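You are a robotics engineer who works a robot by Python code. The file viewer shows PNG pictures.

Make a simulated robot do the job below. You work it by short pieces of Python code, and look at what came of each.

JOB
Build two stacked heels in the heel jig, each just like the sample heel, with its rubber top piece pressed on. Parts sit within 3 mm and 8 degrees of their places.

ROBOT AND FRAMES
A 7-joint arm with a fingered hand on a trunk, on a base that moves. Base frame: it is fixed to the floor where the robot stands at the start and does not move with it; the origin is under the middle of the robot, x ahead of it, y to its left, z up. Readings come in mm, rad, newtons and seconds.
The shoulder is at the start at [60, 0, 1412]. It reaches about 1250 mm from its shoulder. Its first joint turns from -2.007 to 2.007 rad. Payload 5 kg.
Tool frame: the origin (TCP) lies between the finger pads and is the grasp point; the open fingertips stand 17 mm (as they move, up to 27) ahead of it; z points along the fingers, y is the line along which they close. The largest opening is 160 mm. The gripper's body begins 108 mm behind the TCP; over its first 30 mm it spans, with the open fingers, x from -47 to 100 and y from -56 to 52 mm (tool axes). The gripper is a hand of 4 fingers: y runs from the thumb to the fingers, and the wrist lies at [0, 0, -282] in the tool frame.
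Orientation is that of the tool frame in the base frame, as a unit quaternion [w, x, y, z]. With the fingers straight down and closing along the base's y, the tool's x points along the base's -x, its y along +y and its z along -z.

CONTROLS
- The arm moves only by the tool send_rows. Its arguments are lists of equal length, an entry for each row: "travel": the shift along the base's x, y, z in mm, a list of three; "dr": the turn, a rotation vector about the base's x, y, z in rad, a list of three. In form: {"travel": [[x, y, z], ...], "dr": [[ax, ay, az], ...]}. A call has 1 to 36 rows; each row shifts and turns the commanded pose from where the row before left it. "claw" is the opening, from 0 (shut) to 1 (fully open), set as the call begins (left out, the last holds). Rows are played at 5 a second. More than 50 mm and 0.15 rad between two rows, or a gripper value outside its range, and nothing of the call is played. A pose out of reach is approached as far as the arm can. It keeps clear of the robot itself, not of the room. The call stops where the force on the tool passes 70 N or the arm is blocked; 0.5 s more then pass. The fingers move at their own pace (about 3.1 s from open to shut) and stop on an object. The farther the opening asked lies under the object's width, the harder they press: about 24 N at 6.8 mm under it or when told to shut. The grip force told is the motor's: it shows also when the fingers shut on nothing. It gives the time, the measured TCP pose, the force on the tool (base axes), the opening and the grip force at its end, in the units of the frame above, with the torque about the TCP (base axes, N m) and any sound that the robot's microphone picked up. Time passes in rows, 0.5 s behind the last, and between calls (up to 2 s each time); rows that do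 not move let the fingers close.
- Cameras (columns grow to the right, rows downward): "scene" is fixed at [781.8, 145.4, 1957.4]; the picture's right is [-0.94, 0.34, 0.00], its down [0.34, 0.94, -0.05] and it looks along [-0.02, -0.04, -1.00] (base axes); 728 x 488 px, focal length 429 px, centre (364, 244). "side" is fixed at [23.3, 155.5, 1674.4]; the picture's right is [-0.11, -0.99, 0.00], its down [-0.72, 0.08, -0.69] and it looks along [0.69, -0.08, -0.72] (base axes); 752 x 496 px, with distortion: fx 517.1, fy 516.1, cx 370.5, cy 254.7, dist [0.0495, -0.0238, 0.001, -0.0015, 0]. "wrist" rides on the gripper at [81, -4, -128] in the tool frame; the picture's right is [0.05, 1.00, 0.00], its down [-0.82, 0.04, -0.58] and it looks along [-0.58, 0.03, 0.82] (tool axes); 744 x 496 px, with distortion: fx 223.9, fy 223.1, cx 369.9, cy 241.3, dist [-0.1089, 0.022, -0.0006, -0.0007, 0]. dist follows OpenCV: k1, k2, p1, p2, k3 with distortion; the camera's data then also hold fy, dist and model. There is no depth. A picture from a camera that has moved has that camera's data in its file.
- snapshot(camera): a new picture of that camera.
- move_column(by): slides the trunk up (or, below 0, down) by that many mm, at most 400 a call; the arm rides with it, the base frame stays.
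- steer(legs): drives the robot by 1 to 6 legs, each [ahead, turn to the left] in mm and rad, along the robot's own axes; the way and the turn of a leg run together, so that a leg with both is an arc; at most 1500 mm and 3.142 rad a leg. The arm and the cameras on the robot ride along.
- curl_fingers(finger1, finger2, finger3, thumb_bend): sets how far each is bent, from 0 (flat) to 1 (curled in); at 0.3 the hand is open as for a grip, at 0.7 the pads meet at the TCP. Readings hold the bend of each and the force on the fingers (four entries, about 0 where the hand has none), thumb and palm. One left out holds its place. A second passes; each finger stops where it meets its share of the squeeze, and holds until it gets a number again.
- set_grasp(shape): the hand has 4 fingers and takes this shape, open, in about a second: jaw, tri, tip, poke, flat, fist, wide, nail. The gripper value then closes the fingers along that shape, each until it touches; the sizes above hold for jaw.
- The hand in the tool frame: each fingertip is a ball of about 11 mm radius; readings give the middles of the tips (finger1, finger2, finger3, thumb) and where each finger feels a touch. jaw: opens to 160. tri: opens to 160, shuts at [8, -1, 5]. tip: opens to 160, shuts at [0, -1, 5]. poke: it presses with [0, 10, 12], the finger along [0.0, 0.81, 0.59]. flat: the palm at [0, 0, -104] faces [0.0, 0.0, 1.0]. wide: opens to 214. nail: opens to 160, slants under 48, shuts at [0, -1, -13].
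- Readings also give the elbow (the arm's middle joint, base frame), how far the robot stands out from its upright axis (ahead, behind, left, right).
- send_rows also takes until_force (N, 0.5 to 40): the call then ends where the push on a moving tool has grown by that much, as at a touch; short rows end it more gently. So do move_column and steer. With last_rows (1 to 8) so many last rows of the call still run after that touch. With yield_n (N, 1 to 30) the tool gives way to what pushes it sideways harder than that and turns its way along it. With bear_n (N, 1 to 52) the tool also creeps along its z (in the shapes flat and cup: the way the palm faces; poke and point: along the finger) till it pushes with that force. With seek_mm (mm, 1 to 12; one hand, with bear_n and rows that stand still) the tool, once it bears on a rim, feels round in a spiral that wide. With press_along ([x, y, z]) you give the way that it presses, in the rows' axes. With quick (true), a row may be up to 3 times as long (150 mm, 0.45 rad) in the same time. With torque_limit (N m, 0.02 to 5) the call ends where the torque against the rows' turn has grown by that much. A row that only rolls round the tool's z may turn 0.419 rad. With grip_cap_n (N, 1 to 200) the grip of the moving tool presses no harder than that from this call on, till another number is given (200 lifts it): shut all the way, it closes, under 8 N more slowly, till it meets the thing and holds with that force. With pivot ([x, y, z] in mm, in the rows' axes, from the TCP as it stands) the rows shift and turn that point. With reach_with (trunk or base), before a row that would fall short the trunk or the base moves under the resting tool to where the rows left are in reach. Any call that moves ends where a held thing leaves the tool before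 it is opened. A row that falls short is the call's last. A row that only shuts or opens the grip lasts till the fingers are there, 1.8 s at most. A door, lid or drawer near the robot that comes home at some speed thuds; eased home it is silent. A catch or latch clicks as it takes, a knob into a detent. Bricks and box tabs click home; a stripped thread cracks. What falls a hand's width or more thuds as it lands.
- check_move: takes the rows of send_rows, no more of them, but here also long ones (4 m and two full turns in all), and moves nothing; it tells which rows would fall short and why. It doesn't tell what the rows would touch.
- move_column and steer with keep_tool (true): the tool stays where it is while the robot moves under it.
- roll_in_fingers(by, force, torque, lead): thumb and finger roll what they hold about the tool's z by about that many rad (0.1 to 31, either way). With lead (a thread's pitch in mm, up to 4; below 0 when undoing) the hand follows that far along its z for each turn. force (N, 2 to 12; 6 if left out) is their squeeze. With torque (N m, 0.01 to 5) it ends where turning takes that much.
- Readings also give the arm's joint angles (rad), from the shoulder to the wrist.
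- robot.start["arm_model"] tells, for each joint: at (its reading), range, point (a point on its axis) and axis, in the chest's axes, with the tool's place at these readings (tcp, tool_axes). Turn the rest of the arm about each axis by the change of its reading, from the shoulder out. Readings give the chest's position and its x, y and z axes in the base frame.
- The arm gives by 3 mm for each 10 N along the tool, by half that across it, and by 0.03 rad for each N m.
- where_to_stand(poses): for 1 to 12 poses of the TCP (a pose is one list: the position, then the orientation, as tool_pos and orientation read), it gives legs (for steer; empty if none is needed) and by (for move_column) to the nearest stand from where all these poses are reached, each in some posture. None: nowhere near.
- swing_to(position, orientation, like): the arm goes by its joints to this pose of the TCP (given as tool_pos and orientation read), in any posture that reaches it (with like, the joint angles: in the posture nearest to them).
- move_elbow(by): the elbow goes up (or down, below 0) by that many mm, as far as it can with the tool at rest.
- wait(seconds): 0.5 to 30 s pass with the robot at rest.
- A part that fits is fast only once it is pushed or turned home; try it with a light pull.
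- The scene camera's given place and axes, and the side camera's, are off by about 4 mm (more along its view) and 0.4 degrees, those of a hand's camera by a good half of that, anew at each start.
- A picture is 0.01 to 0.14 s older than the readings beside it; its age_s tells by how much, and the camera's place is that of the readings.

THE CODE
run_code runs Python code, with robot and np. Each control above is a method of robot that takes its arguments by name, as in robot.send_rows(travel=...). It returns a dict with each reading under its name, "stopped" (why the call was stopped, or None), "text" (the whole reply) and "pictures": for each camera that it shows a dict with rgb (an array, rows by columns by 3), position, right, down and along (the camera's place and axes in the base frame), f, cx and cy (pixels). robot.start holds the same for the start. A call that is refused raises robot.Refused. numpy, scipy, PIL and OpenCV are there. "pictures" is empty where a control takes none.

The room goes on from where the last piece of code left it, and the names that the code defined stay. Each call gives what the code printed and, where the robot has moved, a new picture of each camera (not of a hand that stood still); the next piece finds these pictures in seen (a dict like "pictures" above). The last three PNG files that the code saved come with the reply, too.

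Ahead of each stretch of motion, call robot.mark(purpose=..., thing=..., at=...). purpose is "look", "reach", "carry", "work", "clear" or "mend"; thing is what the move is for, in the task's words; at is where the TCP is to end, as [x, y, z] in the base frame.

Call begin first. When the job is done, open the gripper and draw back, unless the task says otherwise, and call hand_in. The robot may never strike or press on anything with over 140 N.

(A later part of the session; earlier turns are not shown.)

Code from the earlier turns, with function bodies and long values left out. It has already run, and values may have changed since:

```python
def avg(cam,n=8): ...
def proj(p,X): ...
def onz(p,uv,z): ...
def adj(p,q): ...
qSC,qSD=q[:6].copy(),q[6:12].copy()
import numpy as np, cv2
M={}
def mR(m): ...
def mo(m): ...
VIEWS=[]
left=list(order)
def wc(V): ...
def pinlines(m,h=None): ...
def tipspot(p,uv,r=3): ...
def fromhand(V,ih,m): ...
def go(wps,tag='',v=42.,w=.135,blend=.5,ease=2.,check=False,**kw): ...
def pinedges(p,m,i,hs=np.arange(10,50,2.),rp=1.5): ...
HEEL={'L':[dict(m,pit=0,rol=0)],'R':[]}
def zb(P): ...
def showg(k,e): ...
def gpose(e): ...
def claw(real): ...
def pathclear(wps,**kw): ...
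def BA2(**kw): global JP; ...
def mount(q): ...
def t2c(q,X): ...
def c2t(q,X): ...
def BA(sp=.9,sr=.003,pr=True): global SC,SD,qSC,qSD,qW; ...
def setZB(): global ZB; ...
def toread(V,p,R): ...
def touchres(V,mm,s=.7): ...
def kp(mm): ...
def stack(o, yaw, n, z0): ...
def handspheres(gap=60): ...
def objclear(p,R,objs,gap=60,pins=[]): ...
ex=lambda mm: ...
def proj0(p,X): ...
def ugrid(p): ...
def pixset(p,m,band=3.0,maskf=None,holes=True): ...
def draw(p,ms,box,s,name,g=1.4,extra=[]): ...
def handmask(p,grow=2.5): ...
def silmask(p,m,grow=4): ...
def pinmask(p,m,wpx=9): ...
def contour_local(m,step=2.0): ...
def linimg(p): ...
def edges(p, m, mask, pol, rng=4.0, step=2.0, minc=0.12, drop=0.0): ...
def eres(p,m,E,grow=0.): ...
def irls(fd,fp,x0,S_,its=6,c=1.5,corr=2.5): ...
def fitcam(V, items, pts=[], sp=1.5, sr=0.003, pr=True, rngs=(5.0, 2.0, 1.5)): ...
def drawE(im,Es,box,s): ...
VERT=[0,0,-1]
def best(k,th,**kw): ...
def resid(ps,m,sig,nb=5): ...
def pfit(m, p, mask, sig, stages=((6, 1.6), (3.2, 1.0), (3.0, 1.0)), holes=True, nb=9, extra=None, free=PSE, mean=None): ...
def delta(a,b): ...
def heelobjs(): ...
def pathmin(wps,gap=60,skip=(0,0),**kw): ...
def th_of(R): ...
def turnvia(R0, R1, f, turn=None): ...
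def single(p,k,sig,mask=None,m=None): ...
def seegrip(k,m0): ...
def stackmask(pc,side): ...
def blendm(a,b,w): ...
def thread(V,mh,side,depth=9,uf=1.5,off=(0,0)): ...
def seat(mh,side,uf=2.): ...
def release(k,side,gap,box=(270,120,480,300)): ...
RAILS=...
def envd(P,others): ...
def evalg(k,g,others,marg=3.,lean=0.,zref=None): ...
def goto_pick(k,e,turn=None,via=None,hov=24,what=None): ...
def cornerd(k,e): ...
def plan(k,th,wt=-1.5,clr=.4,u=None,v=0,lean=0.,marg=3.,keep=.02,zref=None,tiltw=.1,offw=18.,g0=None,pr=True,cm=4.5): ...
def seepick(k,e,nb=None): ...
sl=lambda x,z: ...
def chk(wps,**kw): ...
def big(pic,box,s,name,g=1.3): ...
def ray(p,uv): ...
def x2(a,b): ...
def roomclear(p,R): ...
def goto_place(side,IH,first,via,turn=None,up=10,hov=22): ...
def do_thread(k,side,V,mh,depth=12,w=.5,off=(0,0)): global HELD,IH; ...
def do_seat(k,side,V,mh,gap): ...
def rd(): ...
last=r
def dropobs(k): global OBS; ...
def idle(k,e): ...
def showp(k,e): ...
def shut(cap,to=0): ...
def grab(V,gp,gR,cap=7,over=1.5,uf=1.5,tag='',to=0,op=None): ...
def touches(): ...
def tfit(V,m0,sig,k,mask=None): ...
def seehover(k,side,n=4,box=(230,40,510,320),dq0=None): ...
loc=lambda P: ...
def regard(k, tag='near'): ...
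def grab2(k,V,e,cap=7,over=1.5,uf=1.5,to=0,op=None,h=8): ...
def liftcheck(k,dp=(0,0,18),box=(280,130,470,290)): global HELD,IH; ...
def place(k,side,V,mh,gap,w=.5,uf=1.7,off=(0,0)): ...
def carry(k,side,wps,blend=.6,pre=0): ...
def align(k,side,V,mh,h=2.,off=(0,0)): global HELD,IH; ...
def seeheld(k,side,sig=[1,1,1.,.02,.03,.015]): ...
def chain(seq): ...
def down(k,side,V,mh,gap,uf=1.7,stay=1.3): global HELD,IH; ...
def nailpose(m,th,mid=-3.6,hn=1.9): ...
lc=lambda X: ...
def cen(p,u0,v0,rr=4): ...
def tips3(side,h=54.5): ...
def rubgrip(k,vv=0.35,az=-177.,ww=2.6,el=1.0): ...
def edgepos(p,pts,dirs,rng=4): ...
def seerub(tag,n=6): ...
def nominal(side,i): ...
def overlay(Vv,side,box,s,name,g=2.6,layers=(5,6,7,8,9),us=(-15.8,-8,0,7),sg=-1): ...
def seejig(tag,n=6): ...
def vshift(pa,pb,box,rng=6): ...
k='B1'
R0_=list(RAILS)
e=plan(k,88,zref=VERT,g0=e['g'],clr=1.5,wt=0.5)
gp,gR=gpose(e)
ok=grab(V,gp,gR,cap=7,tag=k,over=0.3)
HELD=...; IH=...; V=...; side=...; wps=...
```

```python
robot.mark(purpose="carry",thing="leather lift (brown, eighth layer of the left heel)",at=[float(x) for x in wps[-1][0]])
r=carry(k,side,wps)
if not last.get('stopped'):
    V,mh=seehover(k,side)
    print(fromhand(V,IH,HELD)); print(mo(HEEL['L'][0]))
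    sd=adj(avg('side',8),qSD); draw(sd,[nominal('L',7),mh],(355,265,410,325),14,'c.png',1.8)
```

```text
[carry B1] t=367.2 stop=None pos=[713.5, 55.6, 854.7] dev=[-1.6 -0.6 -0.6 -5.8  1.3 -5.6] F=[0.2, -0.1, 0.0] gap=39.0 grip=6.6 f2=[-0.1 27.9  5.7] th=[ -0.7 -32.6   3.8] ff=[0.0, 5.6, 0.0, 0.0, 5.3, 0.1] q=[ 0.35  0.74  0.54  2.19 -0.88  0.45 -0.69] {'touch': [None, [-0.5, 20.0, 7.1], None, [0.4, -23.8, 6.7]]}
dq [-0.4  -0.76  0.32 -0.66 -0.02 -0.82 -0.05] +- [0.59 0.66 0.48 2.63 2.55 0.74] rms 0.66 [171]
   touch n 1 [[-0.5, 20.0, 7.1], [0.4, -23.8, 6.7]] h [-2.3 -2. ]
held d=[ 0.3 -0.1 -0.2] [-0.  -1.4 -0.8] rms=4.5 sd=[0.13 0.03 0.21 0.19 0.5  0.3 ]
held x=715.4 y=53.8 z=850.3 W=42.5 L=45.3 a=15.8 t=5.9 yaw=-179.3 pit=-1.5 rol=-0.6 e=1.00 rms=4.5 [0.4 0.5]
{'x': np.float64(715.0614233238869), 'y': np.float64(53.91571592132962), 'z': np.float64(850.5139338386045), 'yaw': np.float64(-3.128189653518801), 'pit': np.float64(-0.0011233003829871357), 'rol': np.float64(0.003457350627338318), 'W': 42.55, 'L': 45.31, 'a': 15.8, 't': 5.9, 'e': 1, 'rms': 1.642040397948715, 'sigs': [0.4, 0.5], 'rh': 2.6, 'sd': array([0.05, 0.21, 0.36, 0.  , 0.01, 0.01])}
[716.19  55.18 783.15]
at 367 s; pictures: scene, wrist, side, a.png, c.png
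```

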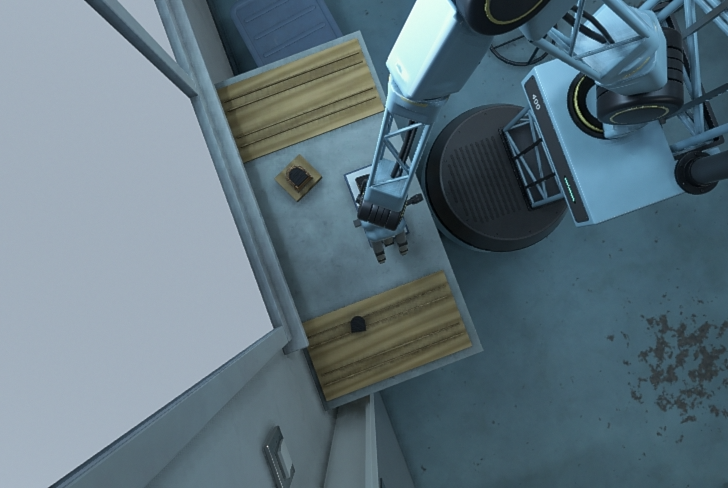

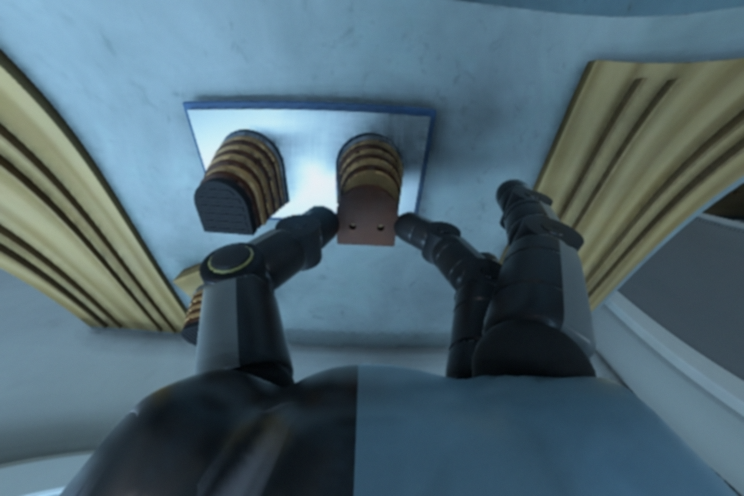

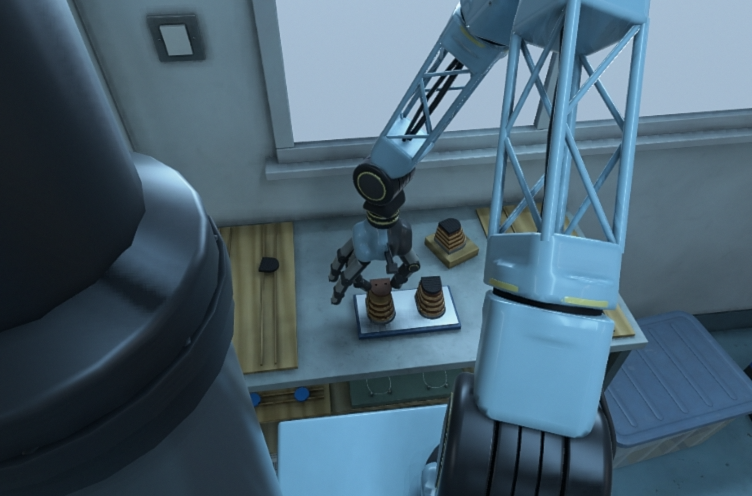

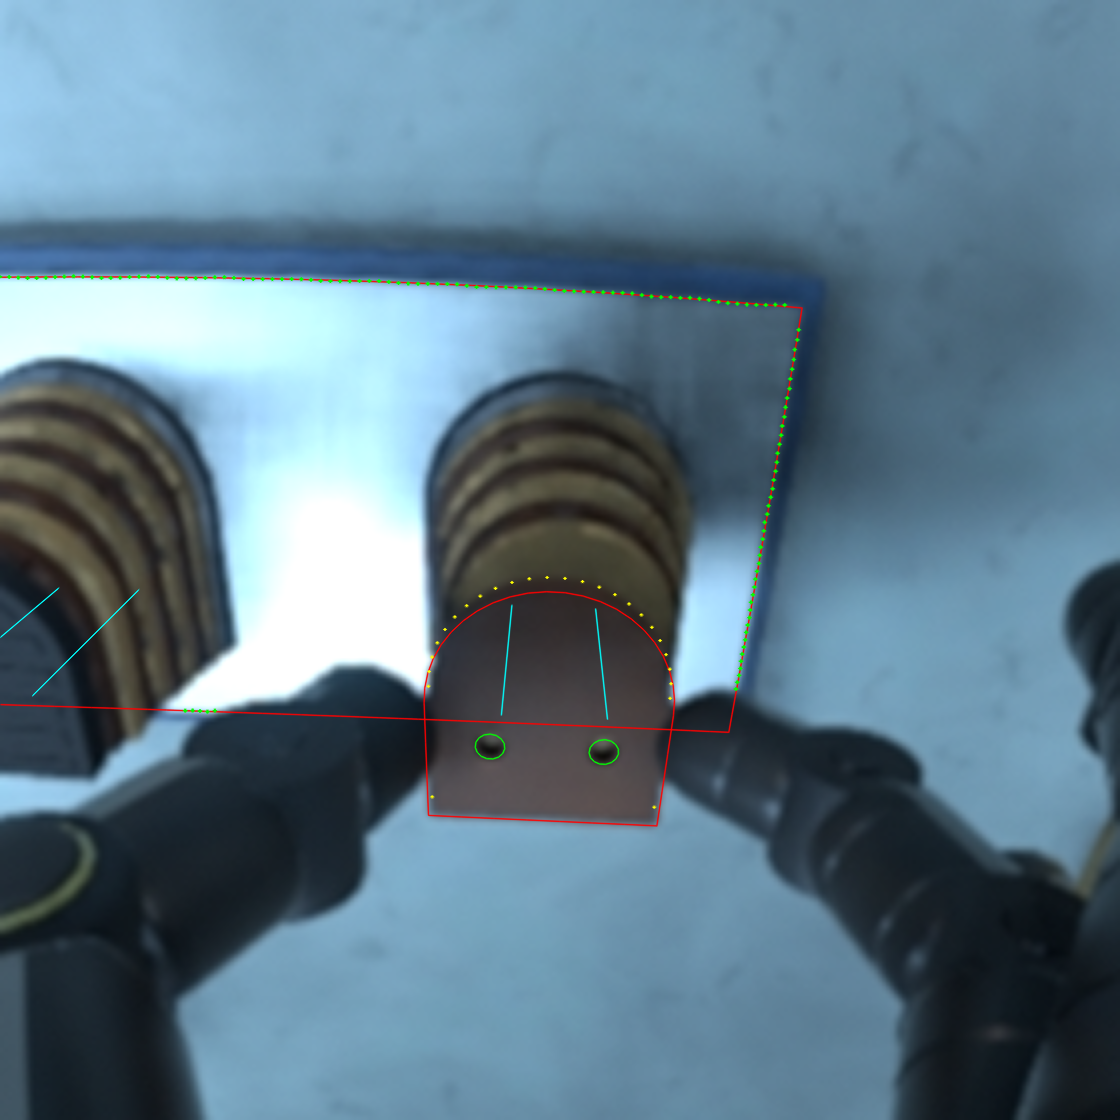

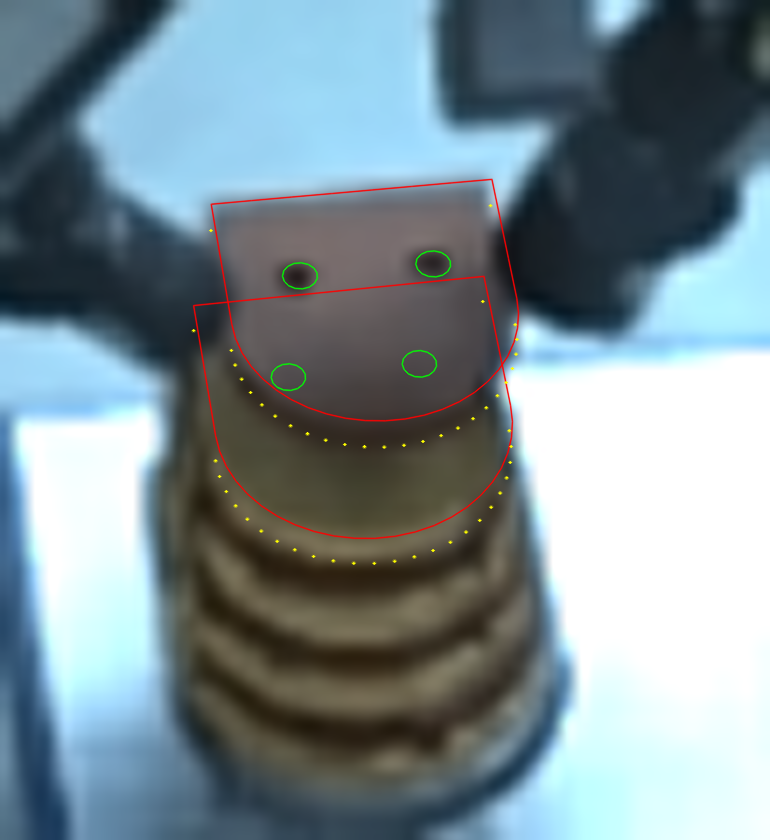

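```python
mh=blendm(fromhand(V,IH,HELD),mh,.55)
robot.mark(purpose="carry",thing="leather lift (brown, eighth layer of the left heel)",at=[714.5,57.2,838.0])
r=align(k,side,V,mh,h=1.8,off=(-0.2,0.4))
V,mh=seeheld(k,side,[.7,.7,.4,.02,.01,.01])
print(mo(fromhand(V,IH,HELD)))
sd=adj(avg('side',8),qSD); draw(sd,[nominal('L',7),mh],(355,265,410,325),14,'c.png',1.8)
```

```text
corr [ 0.7  1.8 -5.1] [-0.2 -0.8  0.3]
[align] t=368.1 stop=None pos=[715.3, 58.0, 850.7] dev=[ 0.3  0.4  0.9 -5.1  0.9  1. ] F=[-0.2, -0.6, -0.3] gap=39.0 grip=7.6 f2=[-0.1 27.9  5.7] th=[ -0.7 -32.6   3.8] ff=[0.0, 5.7, 0.1, 0.0, 5.4, 0.0] q=[ 0.32  0.74  0.51  2.19 -0.91  0.42 -0.66] {'touch': [None, [-0.9, 19.8, 7.5], None, [-0.7, -23.2, 6.0]]}
dq [ 0.18 -0.16  1.18 -0.61 -0.47  1.74 -0.04] +- [0.57 0.65 0.48 2.63 2.53 0.69] rms 0.54 [174]
d=[ 0.1 -0.2 -0.2] [-0.1 -0.3 -0.3] rms=4.0 sd=[0.14 0.04 0.23 0.2  0.38 0.32]
held x=717.0 y=56.7 z=846.4 W=42.5 L=45.3 a=15.8 t=5.9 yaw=-178.9 pit=-0.3 rol=-0.1 e=1.00 rms=4.0 [0.4 0.5]
[716.91  56.91 846.56]
at 368 s; pictures: scene, wrist, side, a.png, c.png
```

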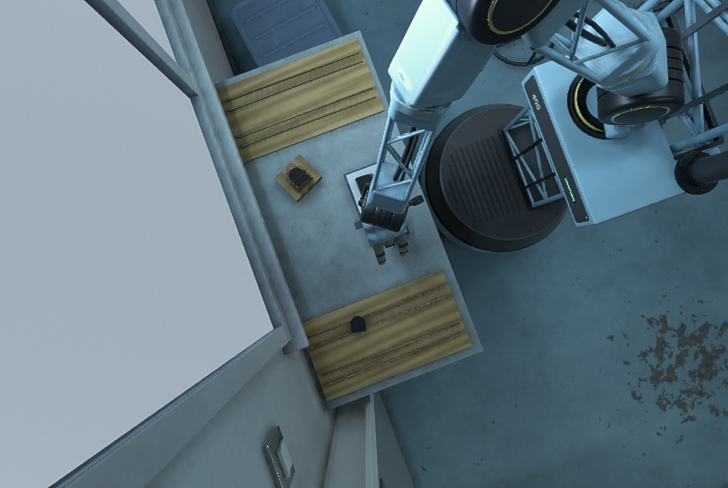

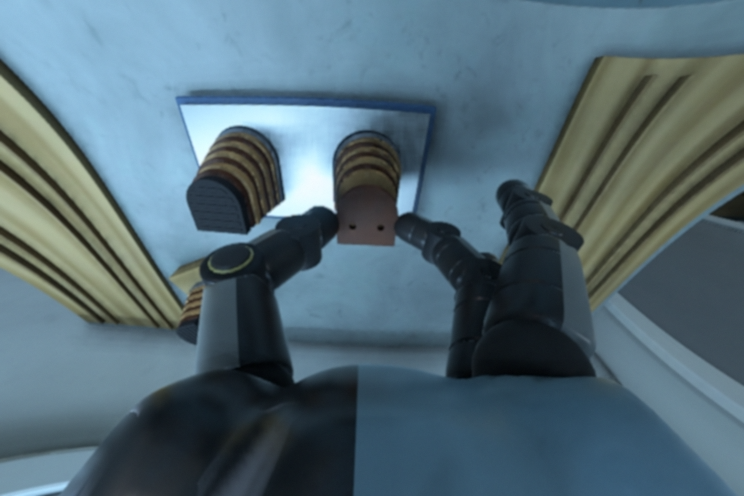

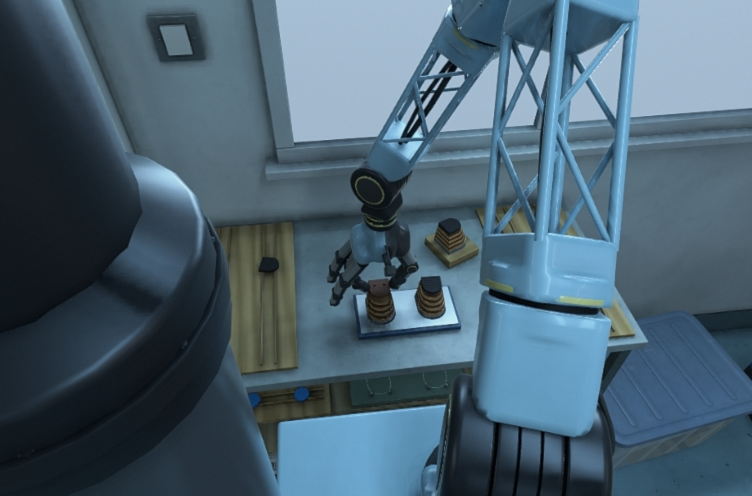

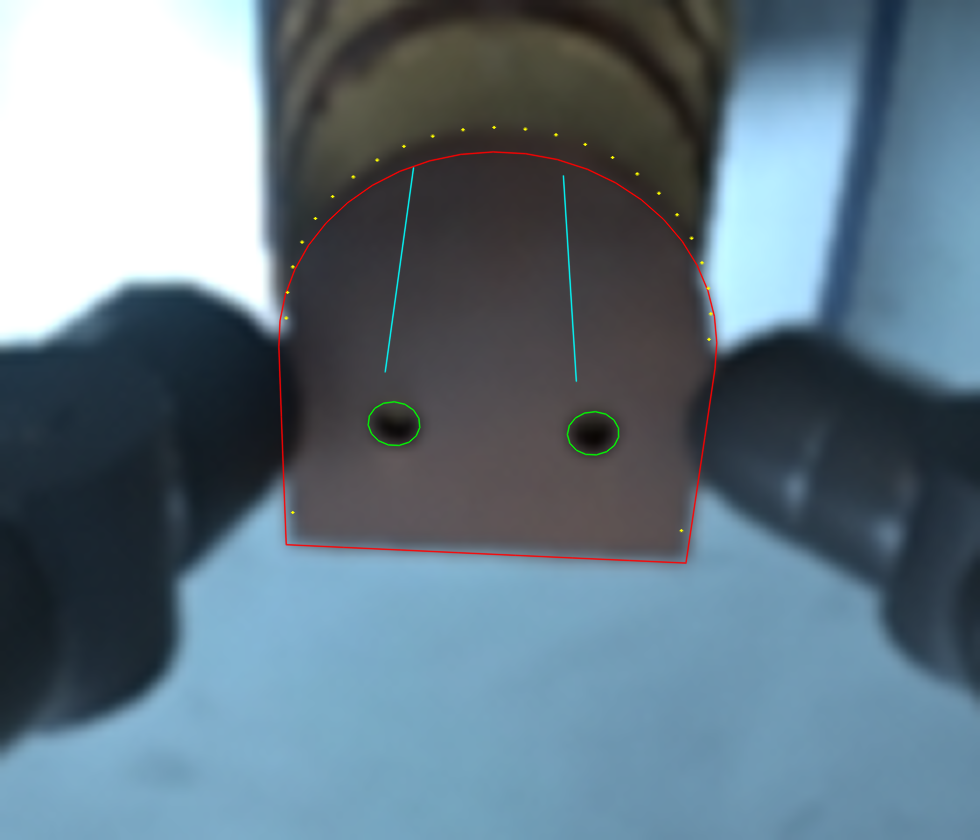

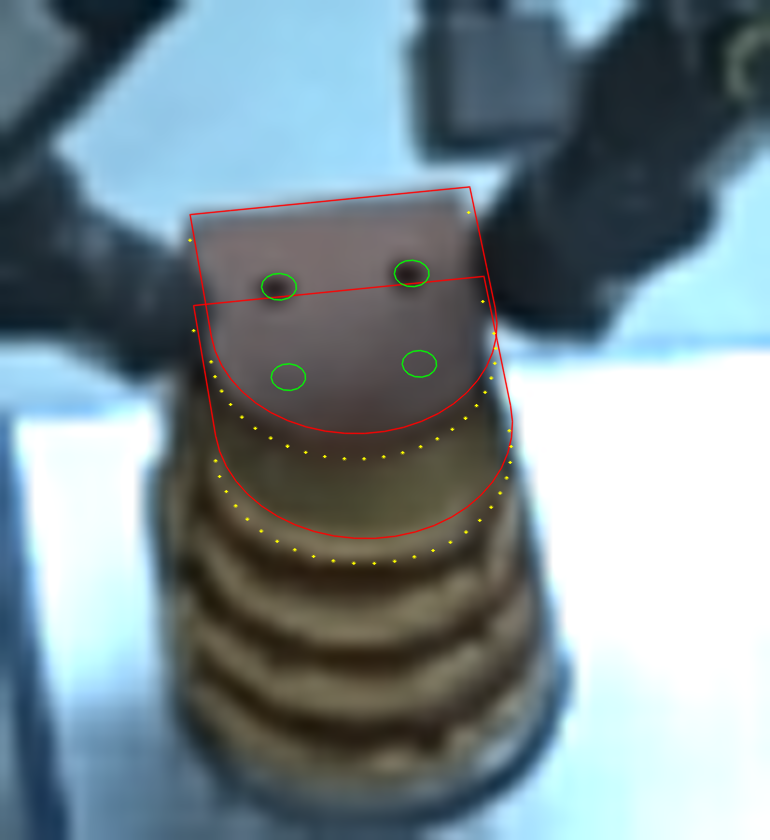

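```python
robot.mark(purpose="carry",thing="leather lift (brown, eighth layer of the left heel)",at=[714.2,56.7,837.5])
mh_=dict(mh,x=mh['x']+0.25,y=mh['y']-0.25)
out=down(k,side,V,mh_,54.)
print(len(HEEL['L']), left)
sd=adj(avg('side',8),qSD); draw(sd,[nominal('L',8),nominal('R',9)],(350,265,460,330),10,'c.png',1.6)
```

```text
[seat] t=370.2 stop=stopped in row 7: the force on the tool changed by as much a pos=[715.6, 57.4, 837.7] dev=[ 1.4  0.5 -0.  -2.7  0.7  0.1] F=[-1.5, 0.8, -0.4] gap=35.6 grip=7.1 f2=[-0.1 26.9  6.2] th=[ -0.2 -32.5   4.2] ff=[0.1, 5.5, 0.0, 0.0, 5.7, 0.0] q=[ 0.3   0.75  0.48  2.19 -0.94  0.4  -0.64] {'touch': [None, [0.1, 19.6, 5.8], None, [-1.0, -23.5, 5.5]]}
   corr [-1.1 -1.3 -0.5] 2.2 over the seat (of 14.5)
[open] t=371.7 stop=None pos=[715.8, 57.5, 837.6] dev=[ 1.1  0.4 -0.1 -1.9 -1.5  2.1] F=[0.5, 0.2, -0.7] gap=50.1 grip=0.1 f2=[ 0.1 34.8  6.9] th=[ -0.3 -37.6   3.3] ff=[0.0, 0.0, 0.0, 0.0, 0.0, 0.1] q=[ 0.3   0.76  0.48  2.19 -0.94  0.4  -0.64] {'mean force': [-0.47, -0.19, 0.23]}
dq [ 0.11 -0.3   0.21 -0.25 -0.61  1.22 -0.04] +- [0.54 0.63 0.5  2.66 2.7  0.66] rms 0.53 [161]
placed d=[-1.1  0.4  2.7] [-0.2 -2.4 -0.4] rms=5.7 sd=[0.14 0.04 0.26 0.24 0.42 0.42]
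9 ['RubL']
at 372 s; pictures: scene, wrist, side, a.png, c.png
```

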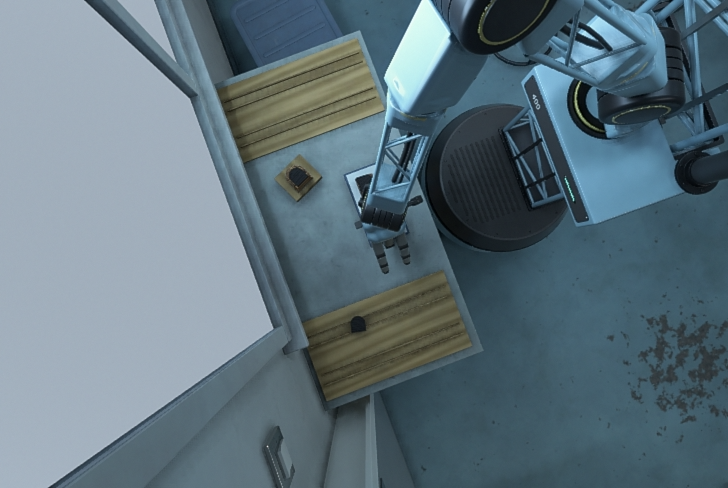

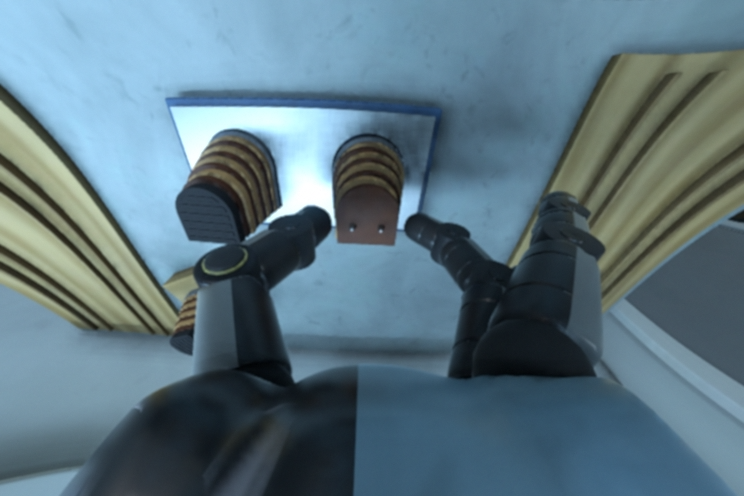

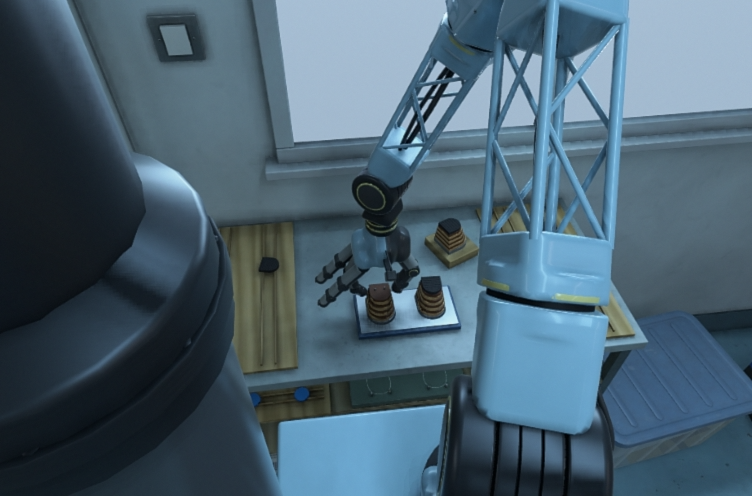

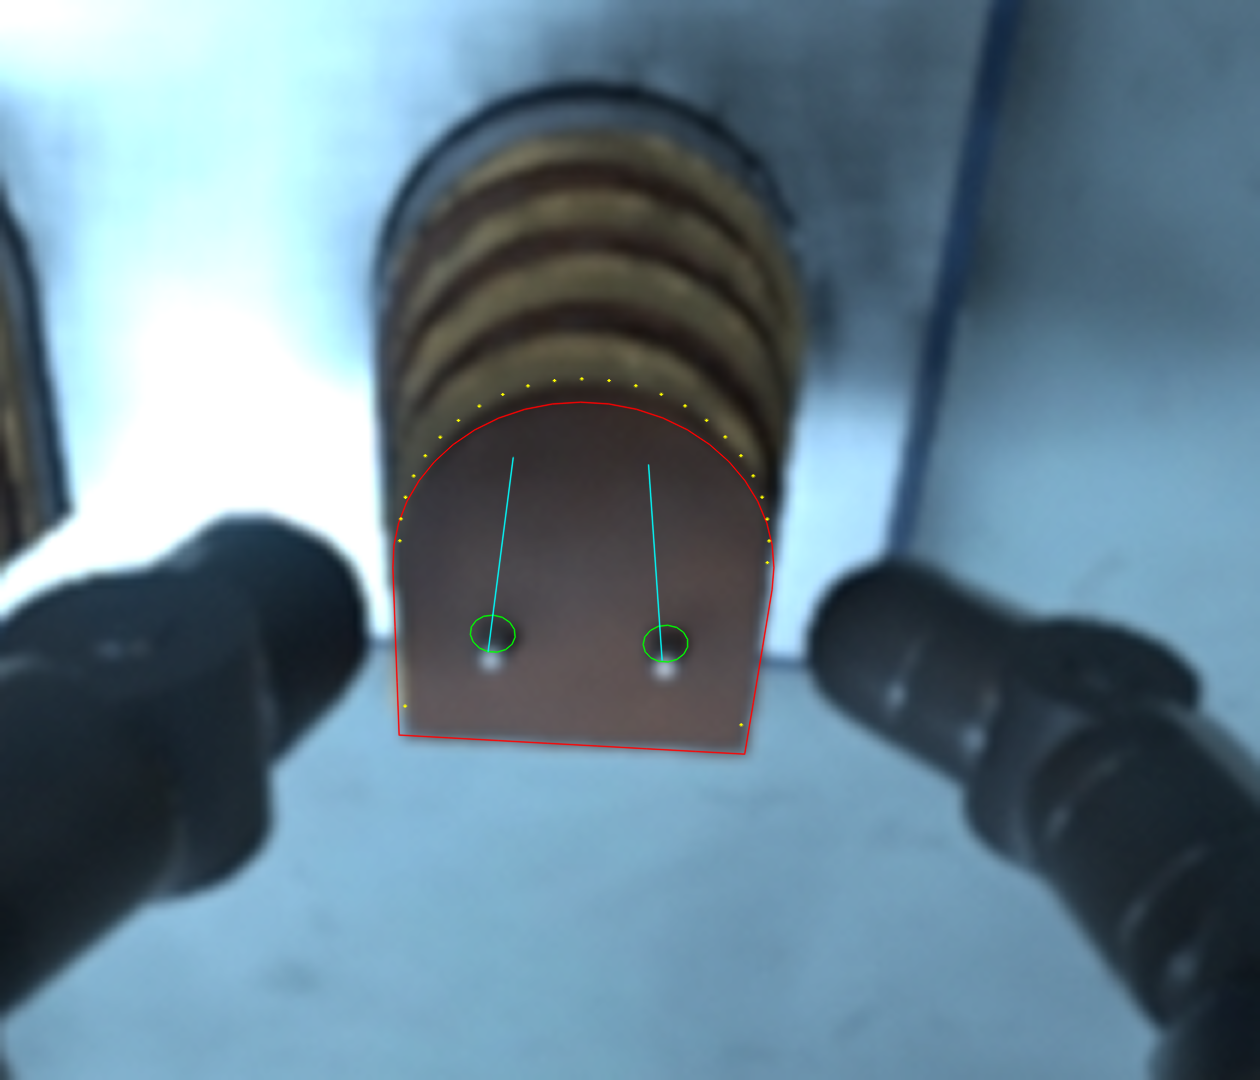

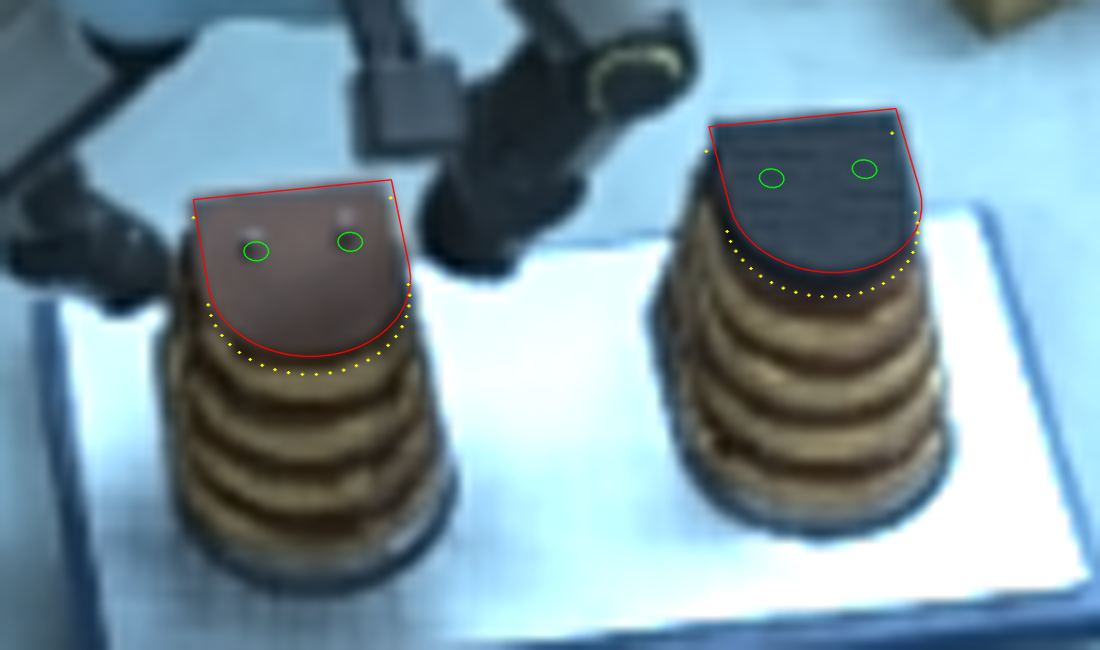

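```python
Vr=VIEWS[-1]; pc=wc(Vr)
for i in (0,1):
    X=pinlines(HEEL['L'][0],55.0)[i][1]; uv=proj(pc,X[None])[0]; s_=tipspot(pc,uv,3); print(i,X,uv,s_,onz(pc,np.array(s_[:2]),X[2])-X)
k='RubL'
M[k]=dict(M[k],W=40.8,L=43.05,e=1)
e=plan(k,166,v=0,wt=-0.7,zref=VERT,clr=1.0)
print([np.round(mR(M[k]).T@(b-mo(M[k])),1) for b in (e['b1'],e['b2'])])
wps,gp=goto_pick(k,e,via=[((722,90,882),0.1),((800,215,872),0.6)])
wps=[wps[0],wps[1],wps[2],(wps[-1][0]+np.array([-6,-8,28.]),wps[-1][1]),wps[-1]]
print([ (np.round(w[0],1).tolist(), round(float(th_of(w[1])),1)) for w in wps])
chk(wps,blend=.8); print(pathmin(wps,gap=54,blend=.8)); print(roomclear(*gpose(e)))
```

```text
0 [716.02  65.18 838.15] [379.95 230.75] [380.2  231.13] [[0.3  0.21 0.  ]]
1 [716.37  45.18 838.15] [350.71 229.31] [351.26 229.75] [[0.33 0.39 0.  ]]
RubL cost 0.1 th 167 jig 92 uvw [12.8  0.2 -0.2] dir [-179.    1.] ang [0. 0.] w [-0.9  0.3] off 0 gap 43.0 {'board': 0.0} {}
      idle {'rail': 0.8} tcp [861.1 296.3 788.1] z [ 0.01  0.03 -1.  ]
[array([-25.1,  -0.3,  -0.9]), array([37.7,  0.5,  0.3])]
rows 11 sample 161.0 heels [  4.   5.  17.  29. 158. 176. 175. 172.] 29.0 room 51.0
[([714.9, 57.2, 862.9], -178.9), ([722.0, 90.0, 882.0], 179.6), ([800.0, 215.0, 872.0], 172.4), ([855.0, 287.7, 840.1], 166.6), ([861.0, 295.7, 812.1], 166.6)]
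11 every row is in reach
fingertips at the last pose, as now bent (base frame): [[860.0, 420.0, 827.0], [869.0, 330.0, 807.0], [918.0, 408.0, 829.0], [852.0, 259.0, 807.0]]
rows 11 sample 160.0 heels [  5.   6.  16.  28. 140. 162. 170. 172.] 28.0 room 51.0
[[160.36   5.16 201.35]
 [163.17   6.12 201.49]
 [174.38  16.24 202.1 ]
 [192.36  27.63 193.95]
 [208.11  37.02 175.28]
 [226.68  59.38 154.5 ]
 [246.27  86.08 133.69]
 [265.64 114.45 111.06]
 [285.78 139.52  85.93]
 [305.15 161.56  62.71]
 [314.   170.11  52.9 ]
 [316.17 171.65  51.05]]
{'sill': np.float64(51.01774250763785), 'wall': np.float64(92.92853195801695), 'frame': np.float64(86.2080451213137), 'sample': 99, 'lip': np.float64(84.03618393255094), 'cab': np.float64(121.60892119493656)}
at 372 s; pictures: scene, wrist, side
```

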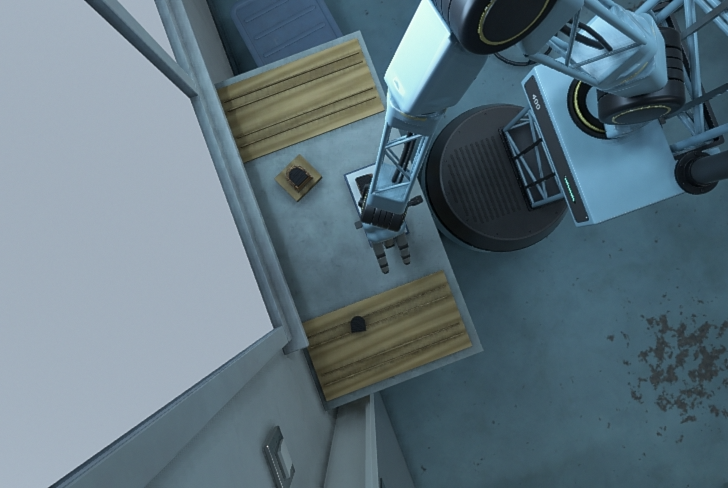

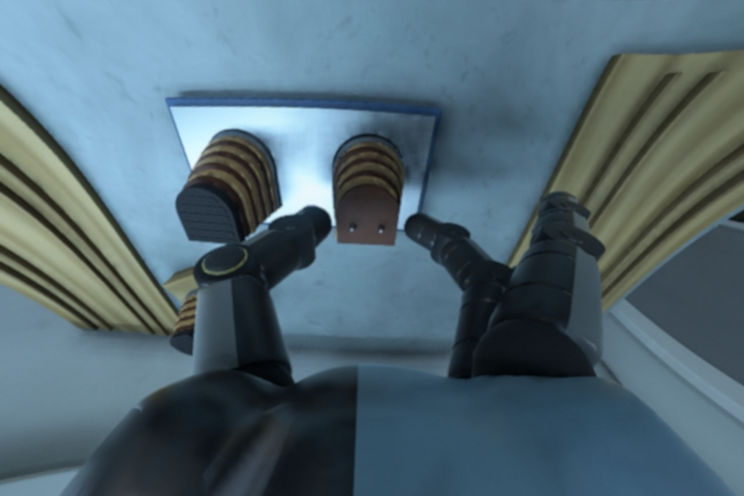

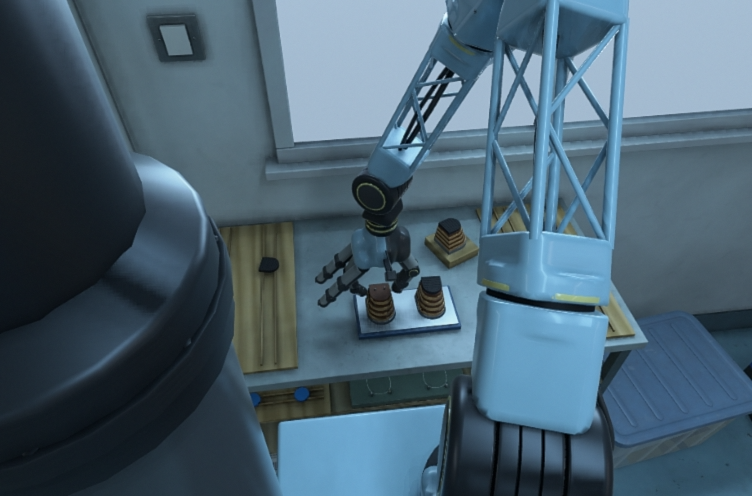

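```python
robot.mark(purpose="reach",thing="rubber top piece (left heel)",at=[float(x) for x in gp])
r=go(wps,'to RubL',blend=.8)
R0_=list(RAILS); V=seepick(k,e); RAILS[:]=R0_
print(M[k])
e=plan(k,166,v=0,wt=-0.7,zref=VERT,clr=1.0,g0=e['g'])
print([np.round(mR(M[k]).T@(b-mo(M[k])),1) for b in (e['b1'],e['b2'])])
big(wc(V),(320,160,425,250),9,'b.png',3.0)
```

```text
[to RubL] t=374.4 stop=None pos=[863.0, 297.7, 812.6] dev=[ 2.   2.   0.5  7.3 -1.9 10.2] F=[0.8, -0.3, 0.7] gap=50.1 grip=0.1 f2=[ 0.1 34.8  6.9] th=[ -0.3 -37.6   3.3] ff=[0.1, 0.0, 0.1, 0.1, 0.1, 0.1] q=[-0.05  1.02  0.53  1.62 -0.71  0.68 -0.42] {}
RubL d=[-0.9 -0.9  0.7] [ 1.7 -0.8  0. ] rms=1.3 sd=[0.27 0.14 0.59 0.44 0.65 0.68]
jig shift [ 0.    0.01 -0.  ]
dq [ 0.18  0.35 -0.06  0.65 -0.22 -0.12] mount [ 0.17  1.2  -0.99]
ZB 769.1 B2 775.3
{'x': np.float64(862.1308474797638), 'y': np.float64(301.3419444547489), 'z': np.float64(783.428165112773), 'yaw': np.float64(-1.8020530895604923), 'pit': np.float64(-0.0210388013127044), 'rol': np.float64(-0.009274809827633687), 'W': 40.8, 'L': 43.05, 'a': 15.8, 't': 8, 'rms': 1.3850897070135786, 'sigs': [0.4, 0.5], 'rh': 2.6, 'sd': array([0.2 , 0.13, 0.44, 0.01, 0.01, 0.01]), 'e': 1}
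RubL cost 0.1 th 168 jig 92 uvw [14.   0.4 -0.6] dir [-179.    1.] ang [0. 0.] w [-0.8 -0.2] off 0 gap 43.0 {'board': 0.5} {}
      idle {'rail': -1.9, 'board': 3.4} tcp [861.2 296.  788.1] z [-0. -0. -1.]
[array([-25.1,  -0.1,  -0.8]), array([37.7,  0.7, -0.2])]
at 374 s; pictures: scene, wrist, side, a.png, b.png
```

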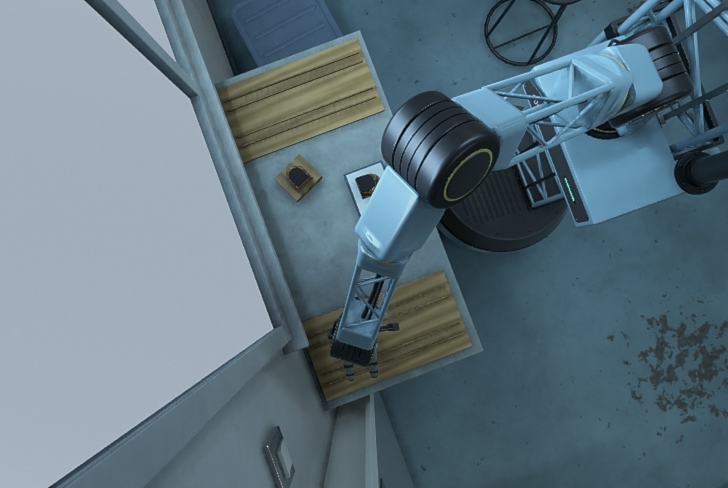

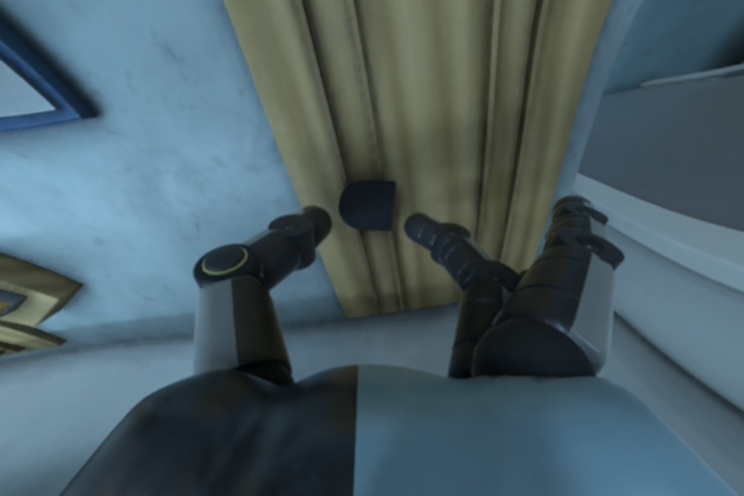

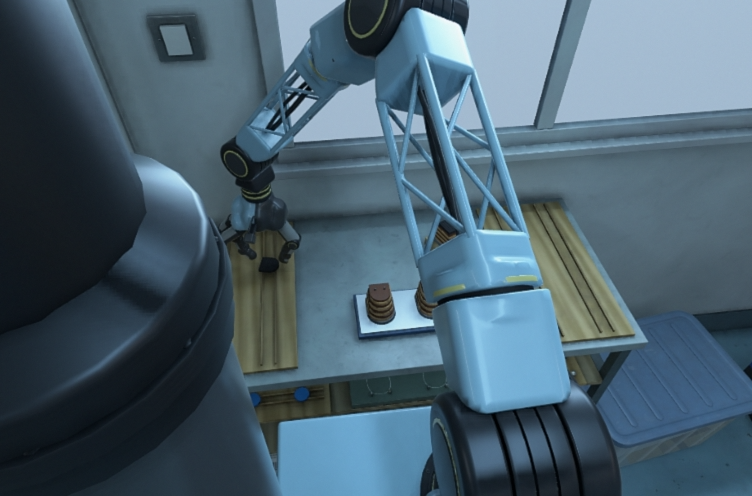

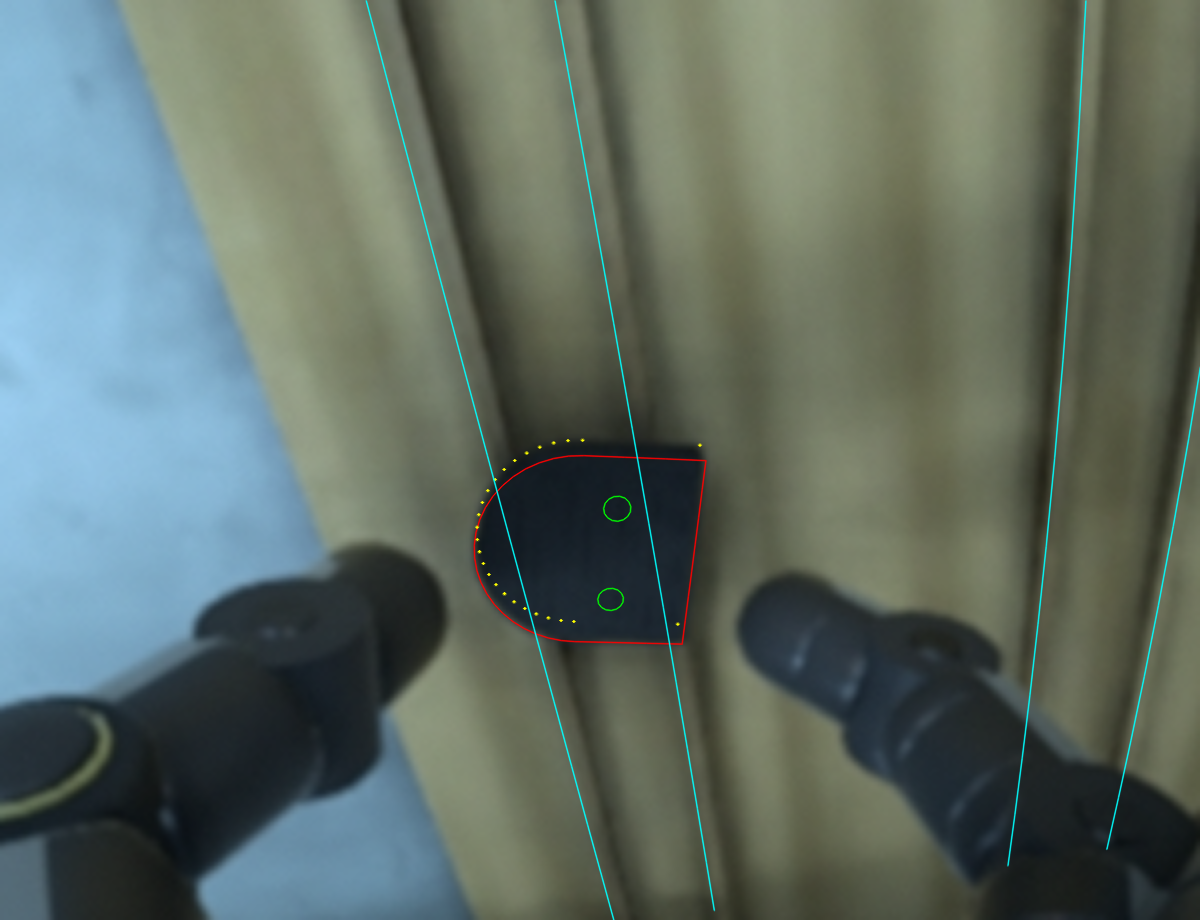

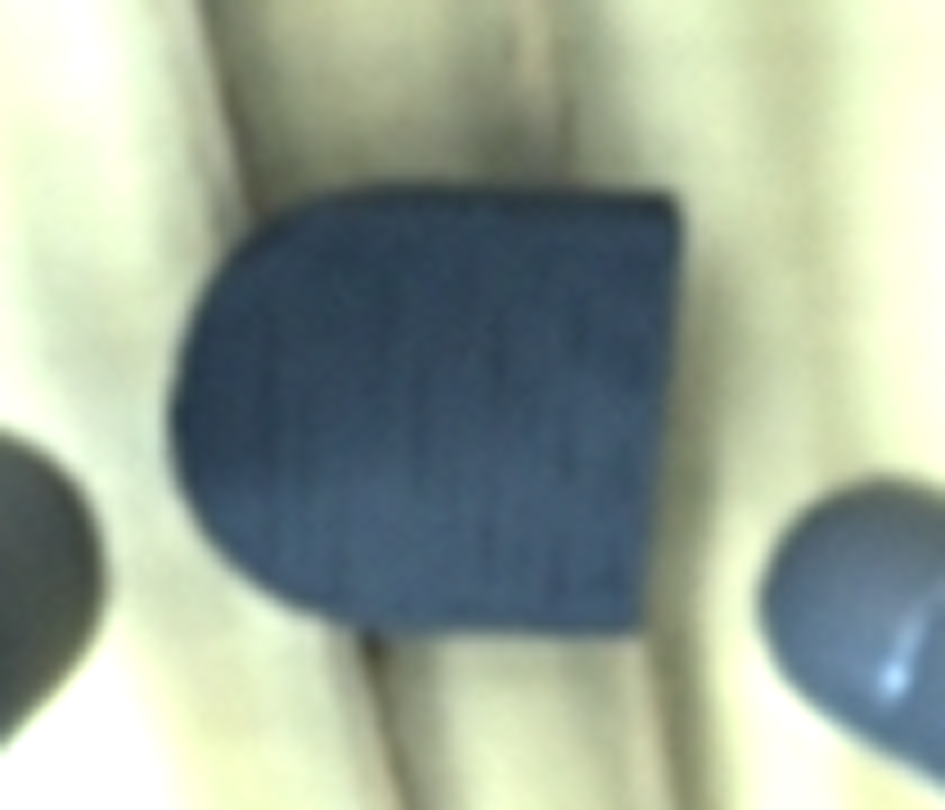

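```python
gp,gR=gpose(e)
robot.mark(purpose="reach",thing="rubber top piece (left heel)",at=[float(x) for x in gp])
ok=grab(V,gp,gR,cap=8,tag=k,over=0.8)
print(ok)
if ok:
    if min(last['finger forces'][1],last['finger forces'][4])<4.5: shut(8)
    V,HELD,IH=seegrip(k,M[k]); print(IH)
```

```text
[down RubL] t=376.3 stop=stopped in row 5: the force on the tool changed by as much a pos=[862.0, 295.4, 788.0] dev=[ 1.1 -0.2 -0.   6.1 -1.  -3.1] F=[0.5, -0.3, -0.4] gap=50.4 grip=0.0 f2=[-0.4 35.1  5.8] th=[ -0.3 -37.6   3.3] ff=[0.0, 0.1, 0.1, 0.0, 0.0, 0.0] q=[-0.08  1.06  0.5   1.6  -0.73  0.68 -0.41] {}
   stopped -0.1 mm over the plan
[close] t=377.6 stop=None pos=[861.9, 295.4, 787.8] dev=[ 0.6 -0.1 -0.2  4.3 -0.7 -2.2] F=[-0.2, 0.1, -0.5] gap=40.4 grip=8.2 f2=[-0.6 29.1  5.4] th=[  0.1 -33.4   4.1] ff=[0.0, 7.0, 0.0, 0.0, 6.8, 0.0] q=[-0.08  1.06  0.5   1.6  -0.73  0.68 -0.41] {'mean force': [0.06, 0.05, -0.07], 'touch': [None, [0.1, 21.1, 5.6], None, [-1.8, -23.1, 3.5]]}
   idle [[30.0, 114.0, -6.0], [-30.0, 114.0, -6.0]]
   touch angles [-3, -5]
True
RubL d=[-0.2 -0.6  2. ] [ 1.6 -0.4  7. ] rms=1.5 sd=[0.43 0.18 0.76 0.66 0.92 0.87]
   in hand [0.65 4.88 2.55] touch in part [array([-16.3,   0.5,  -2.6]), array([28. ,  1.8, -2. ])]
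(array([0.65, 4.88, 2.55]), array([[-0.02, -0.99,  0.11],
       [-1.  ,  0.02,  0.03],
       [-0.03, -0.11, -0.99]]))
at 378 s; pictures: scene, wrist, side, a.png
```

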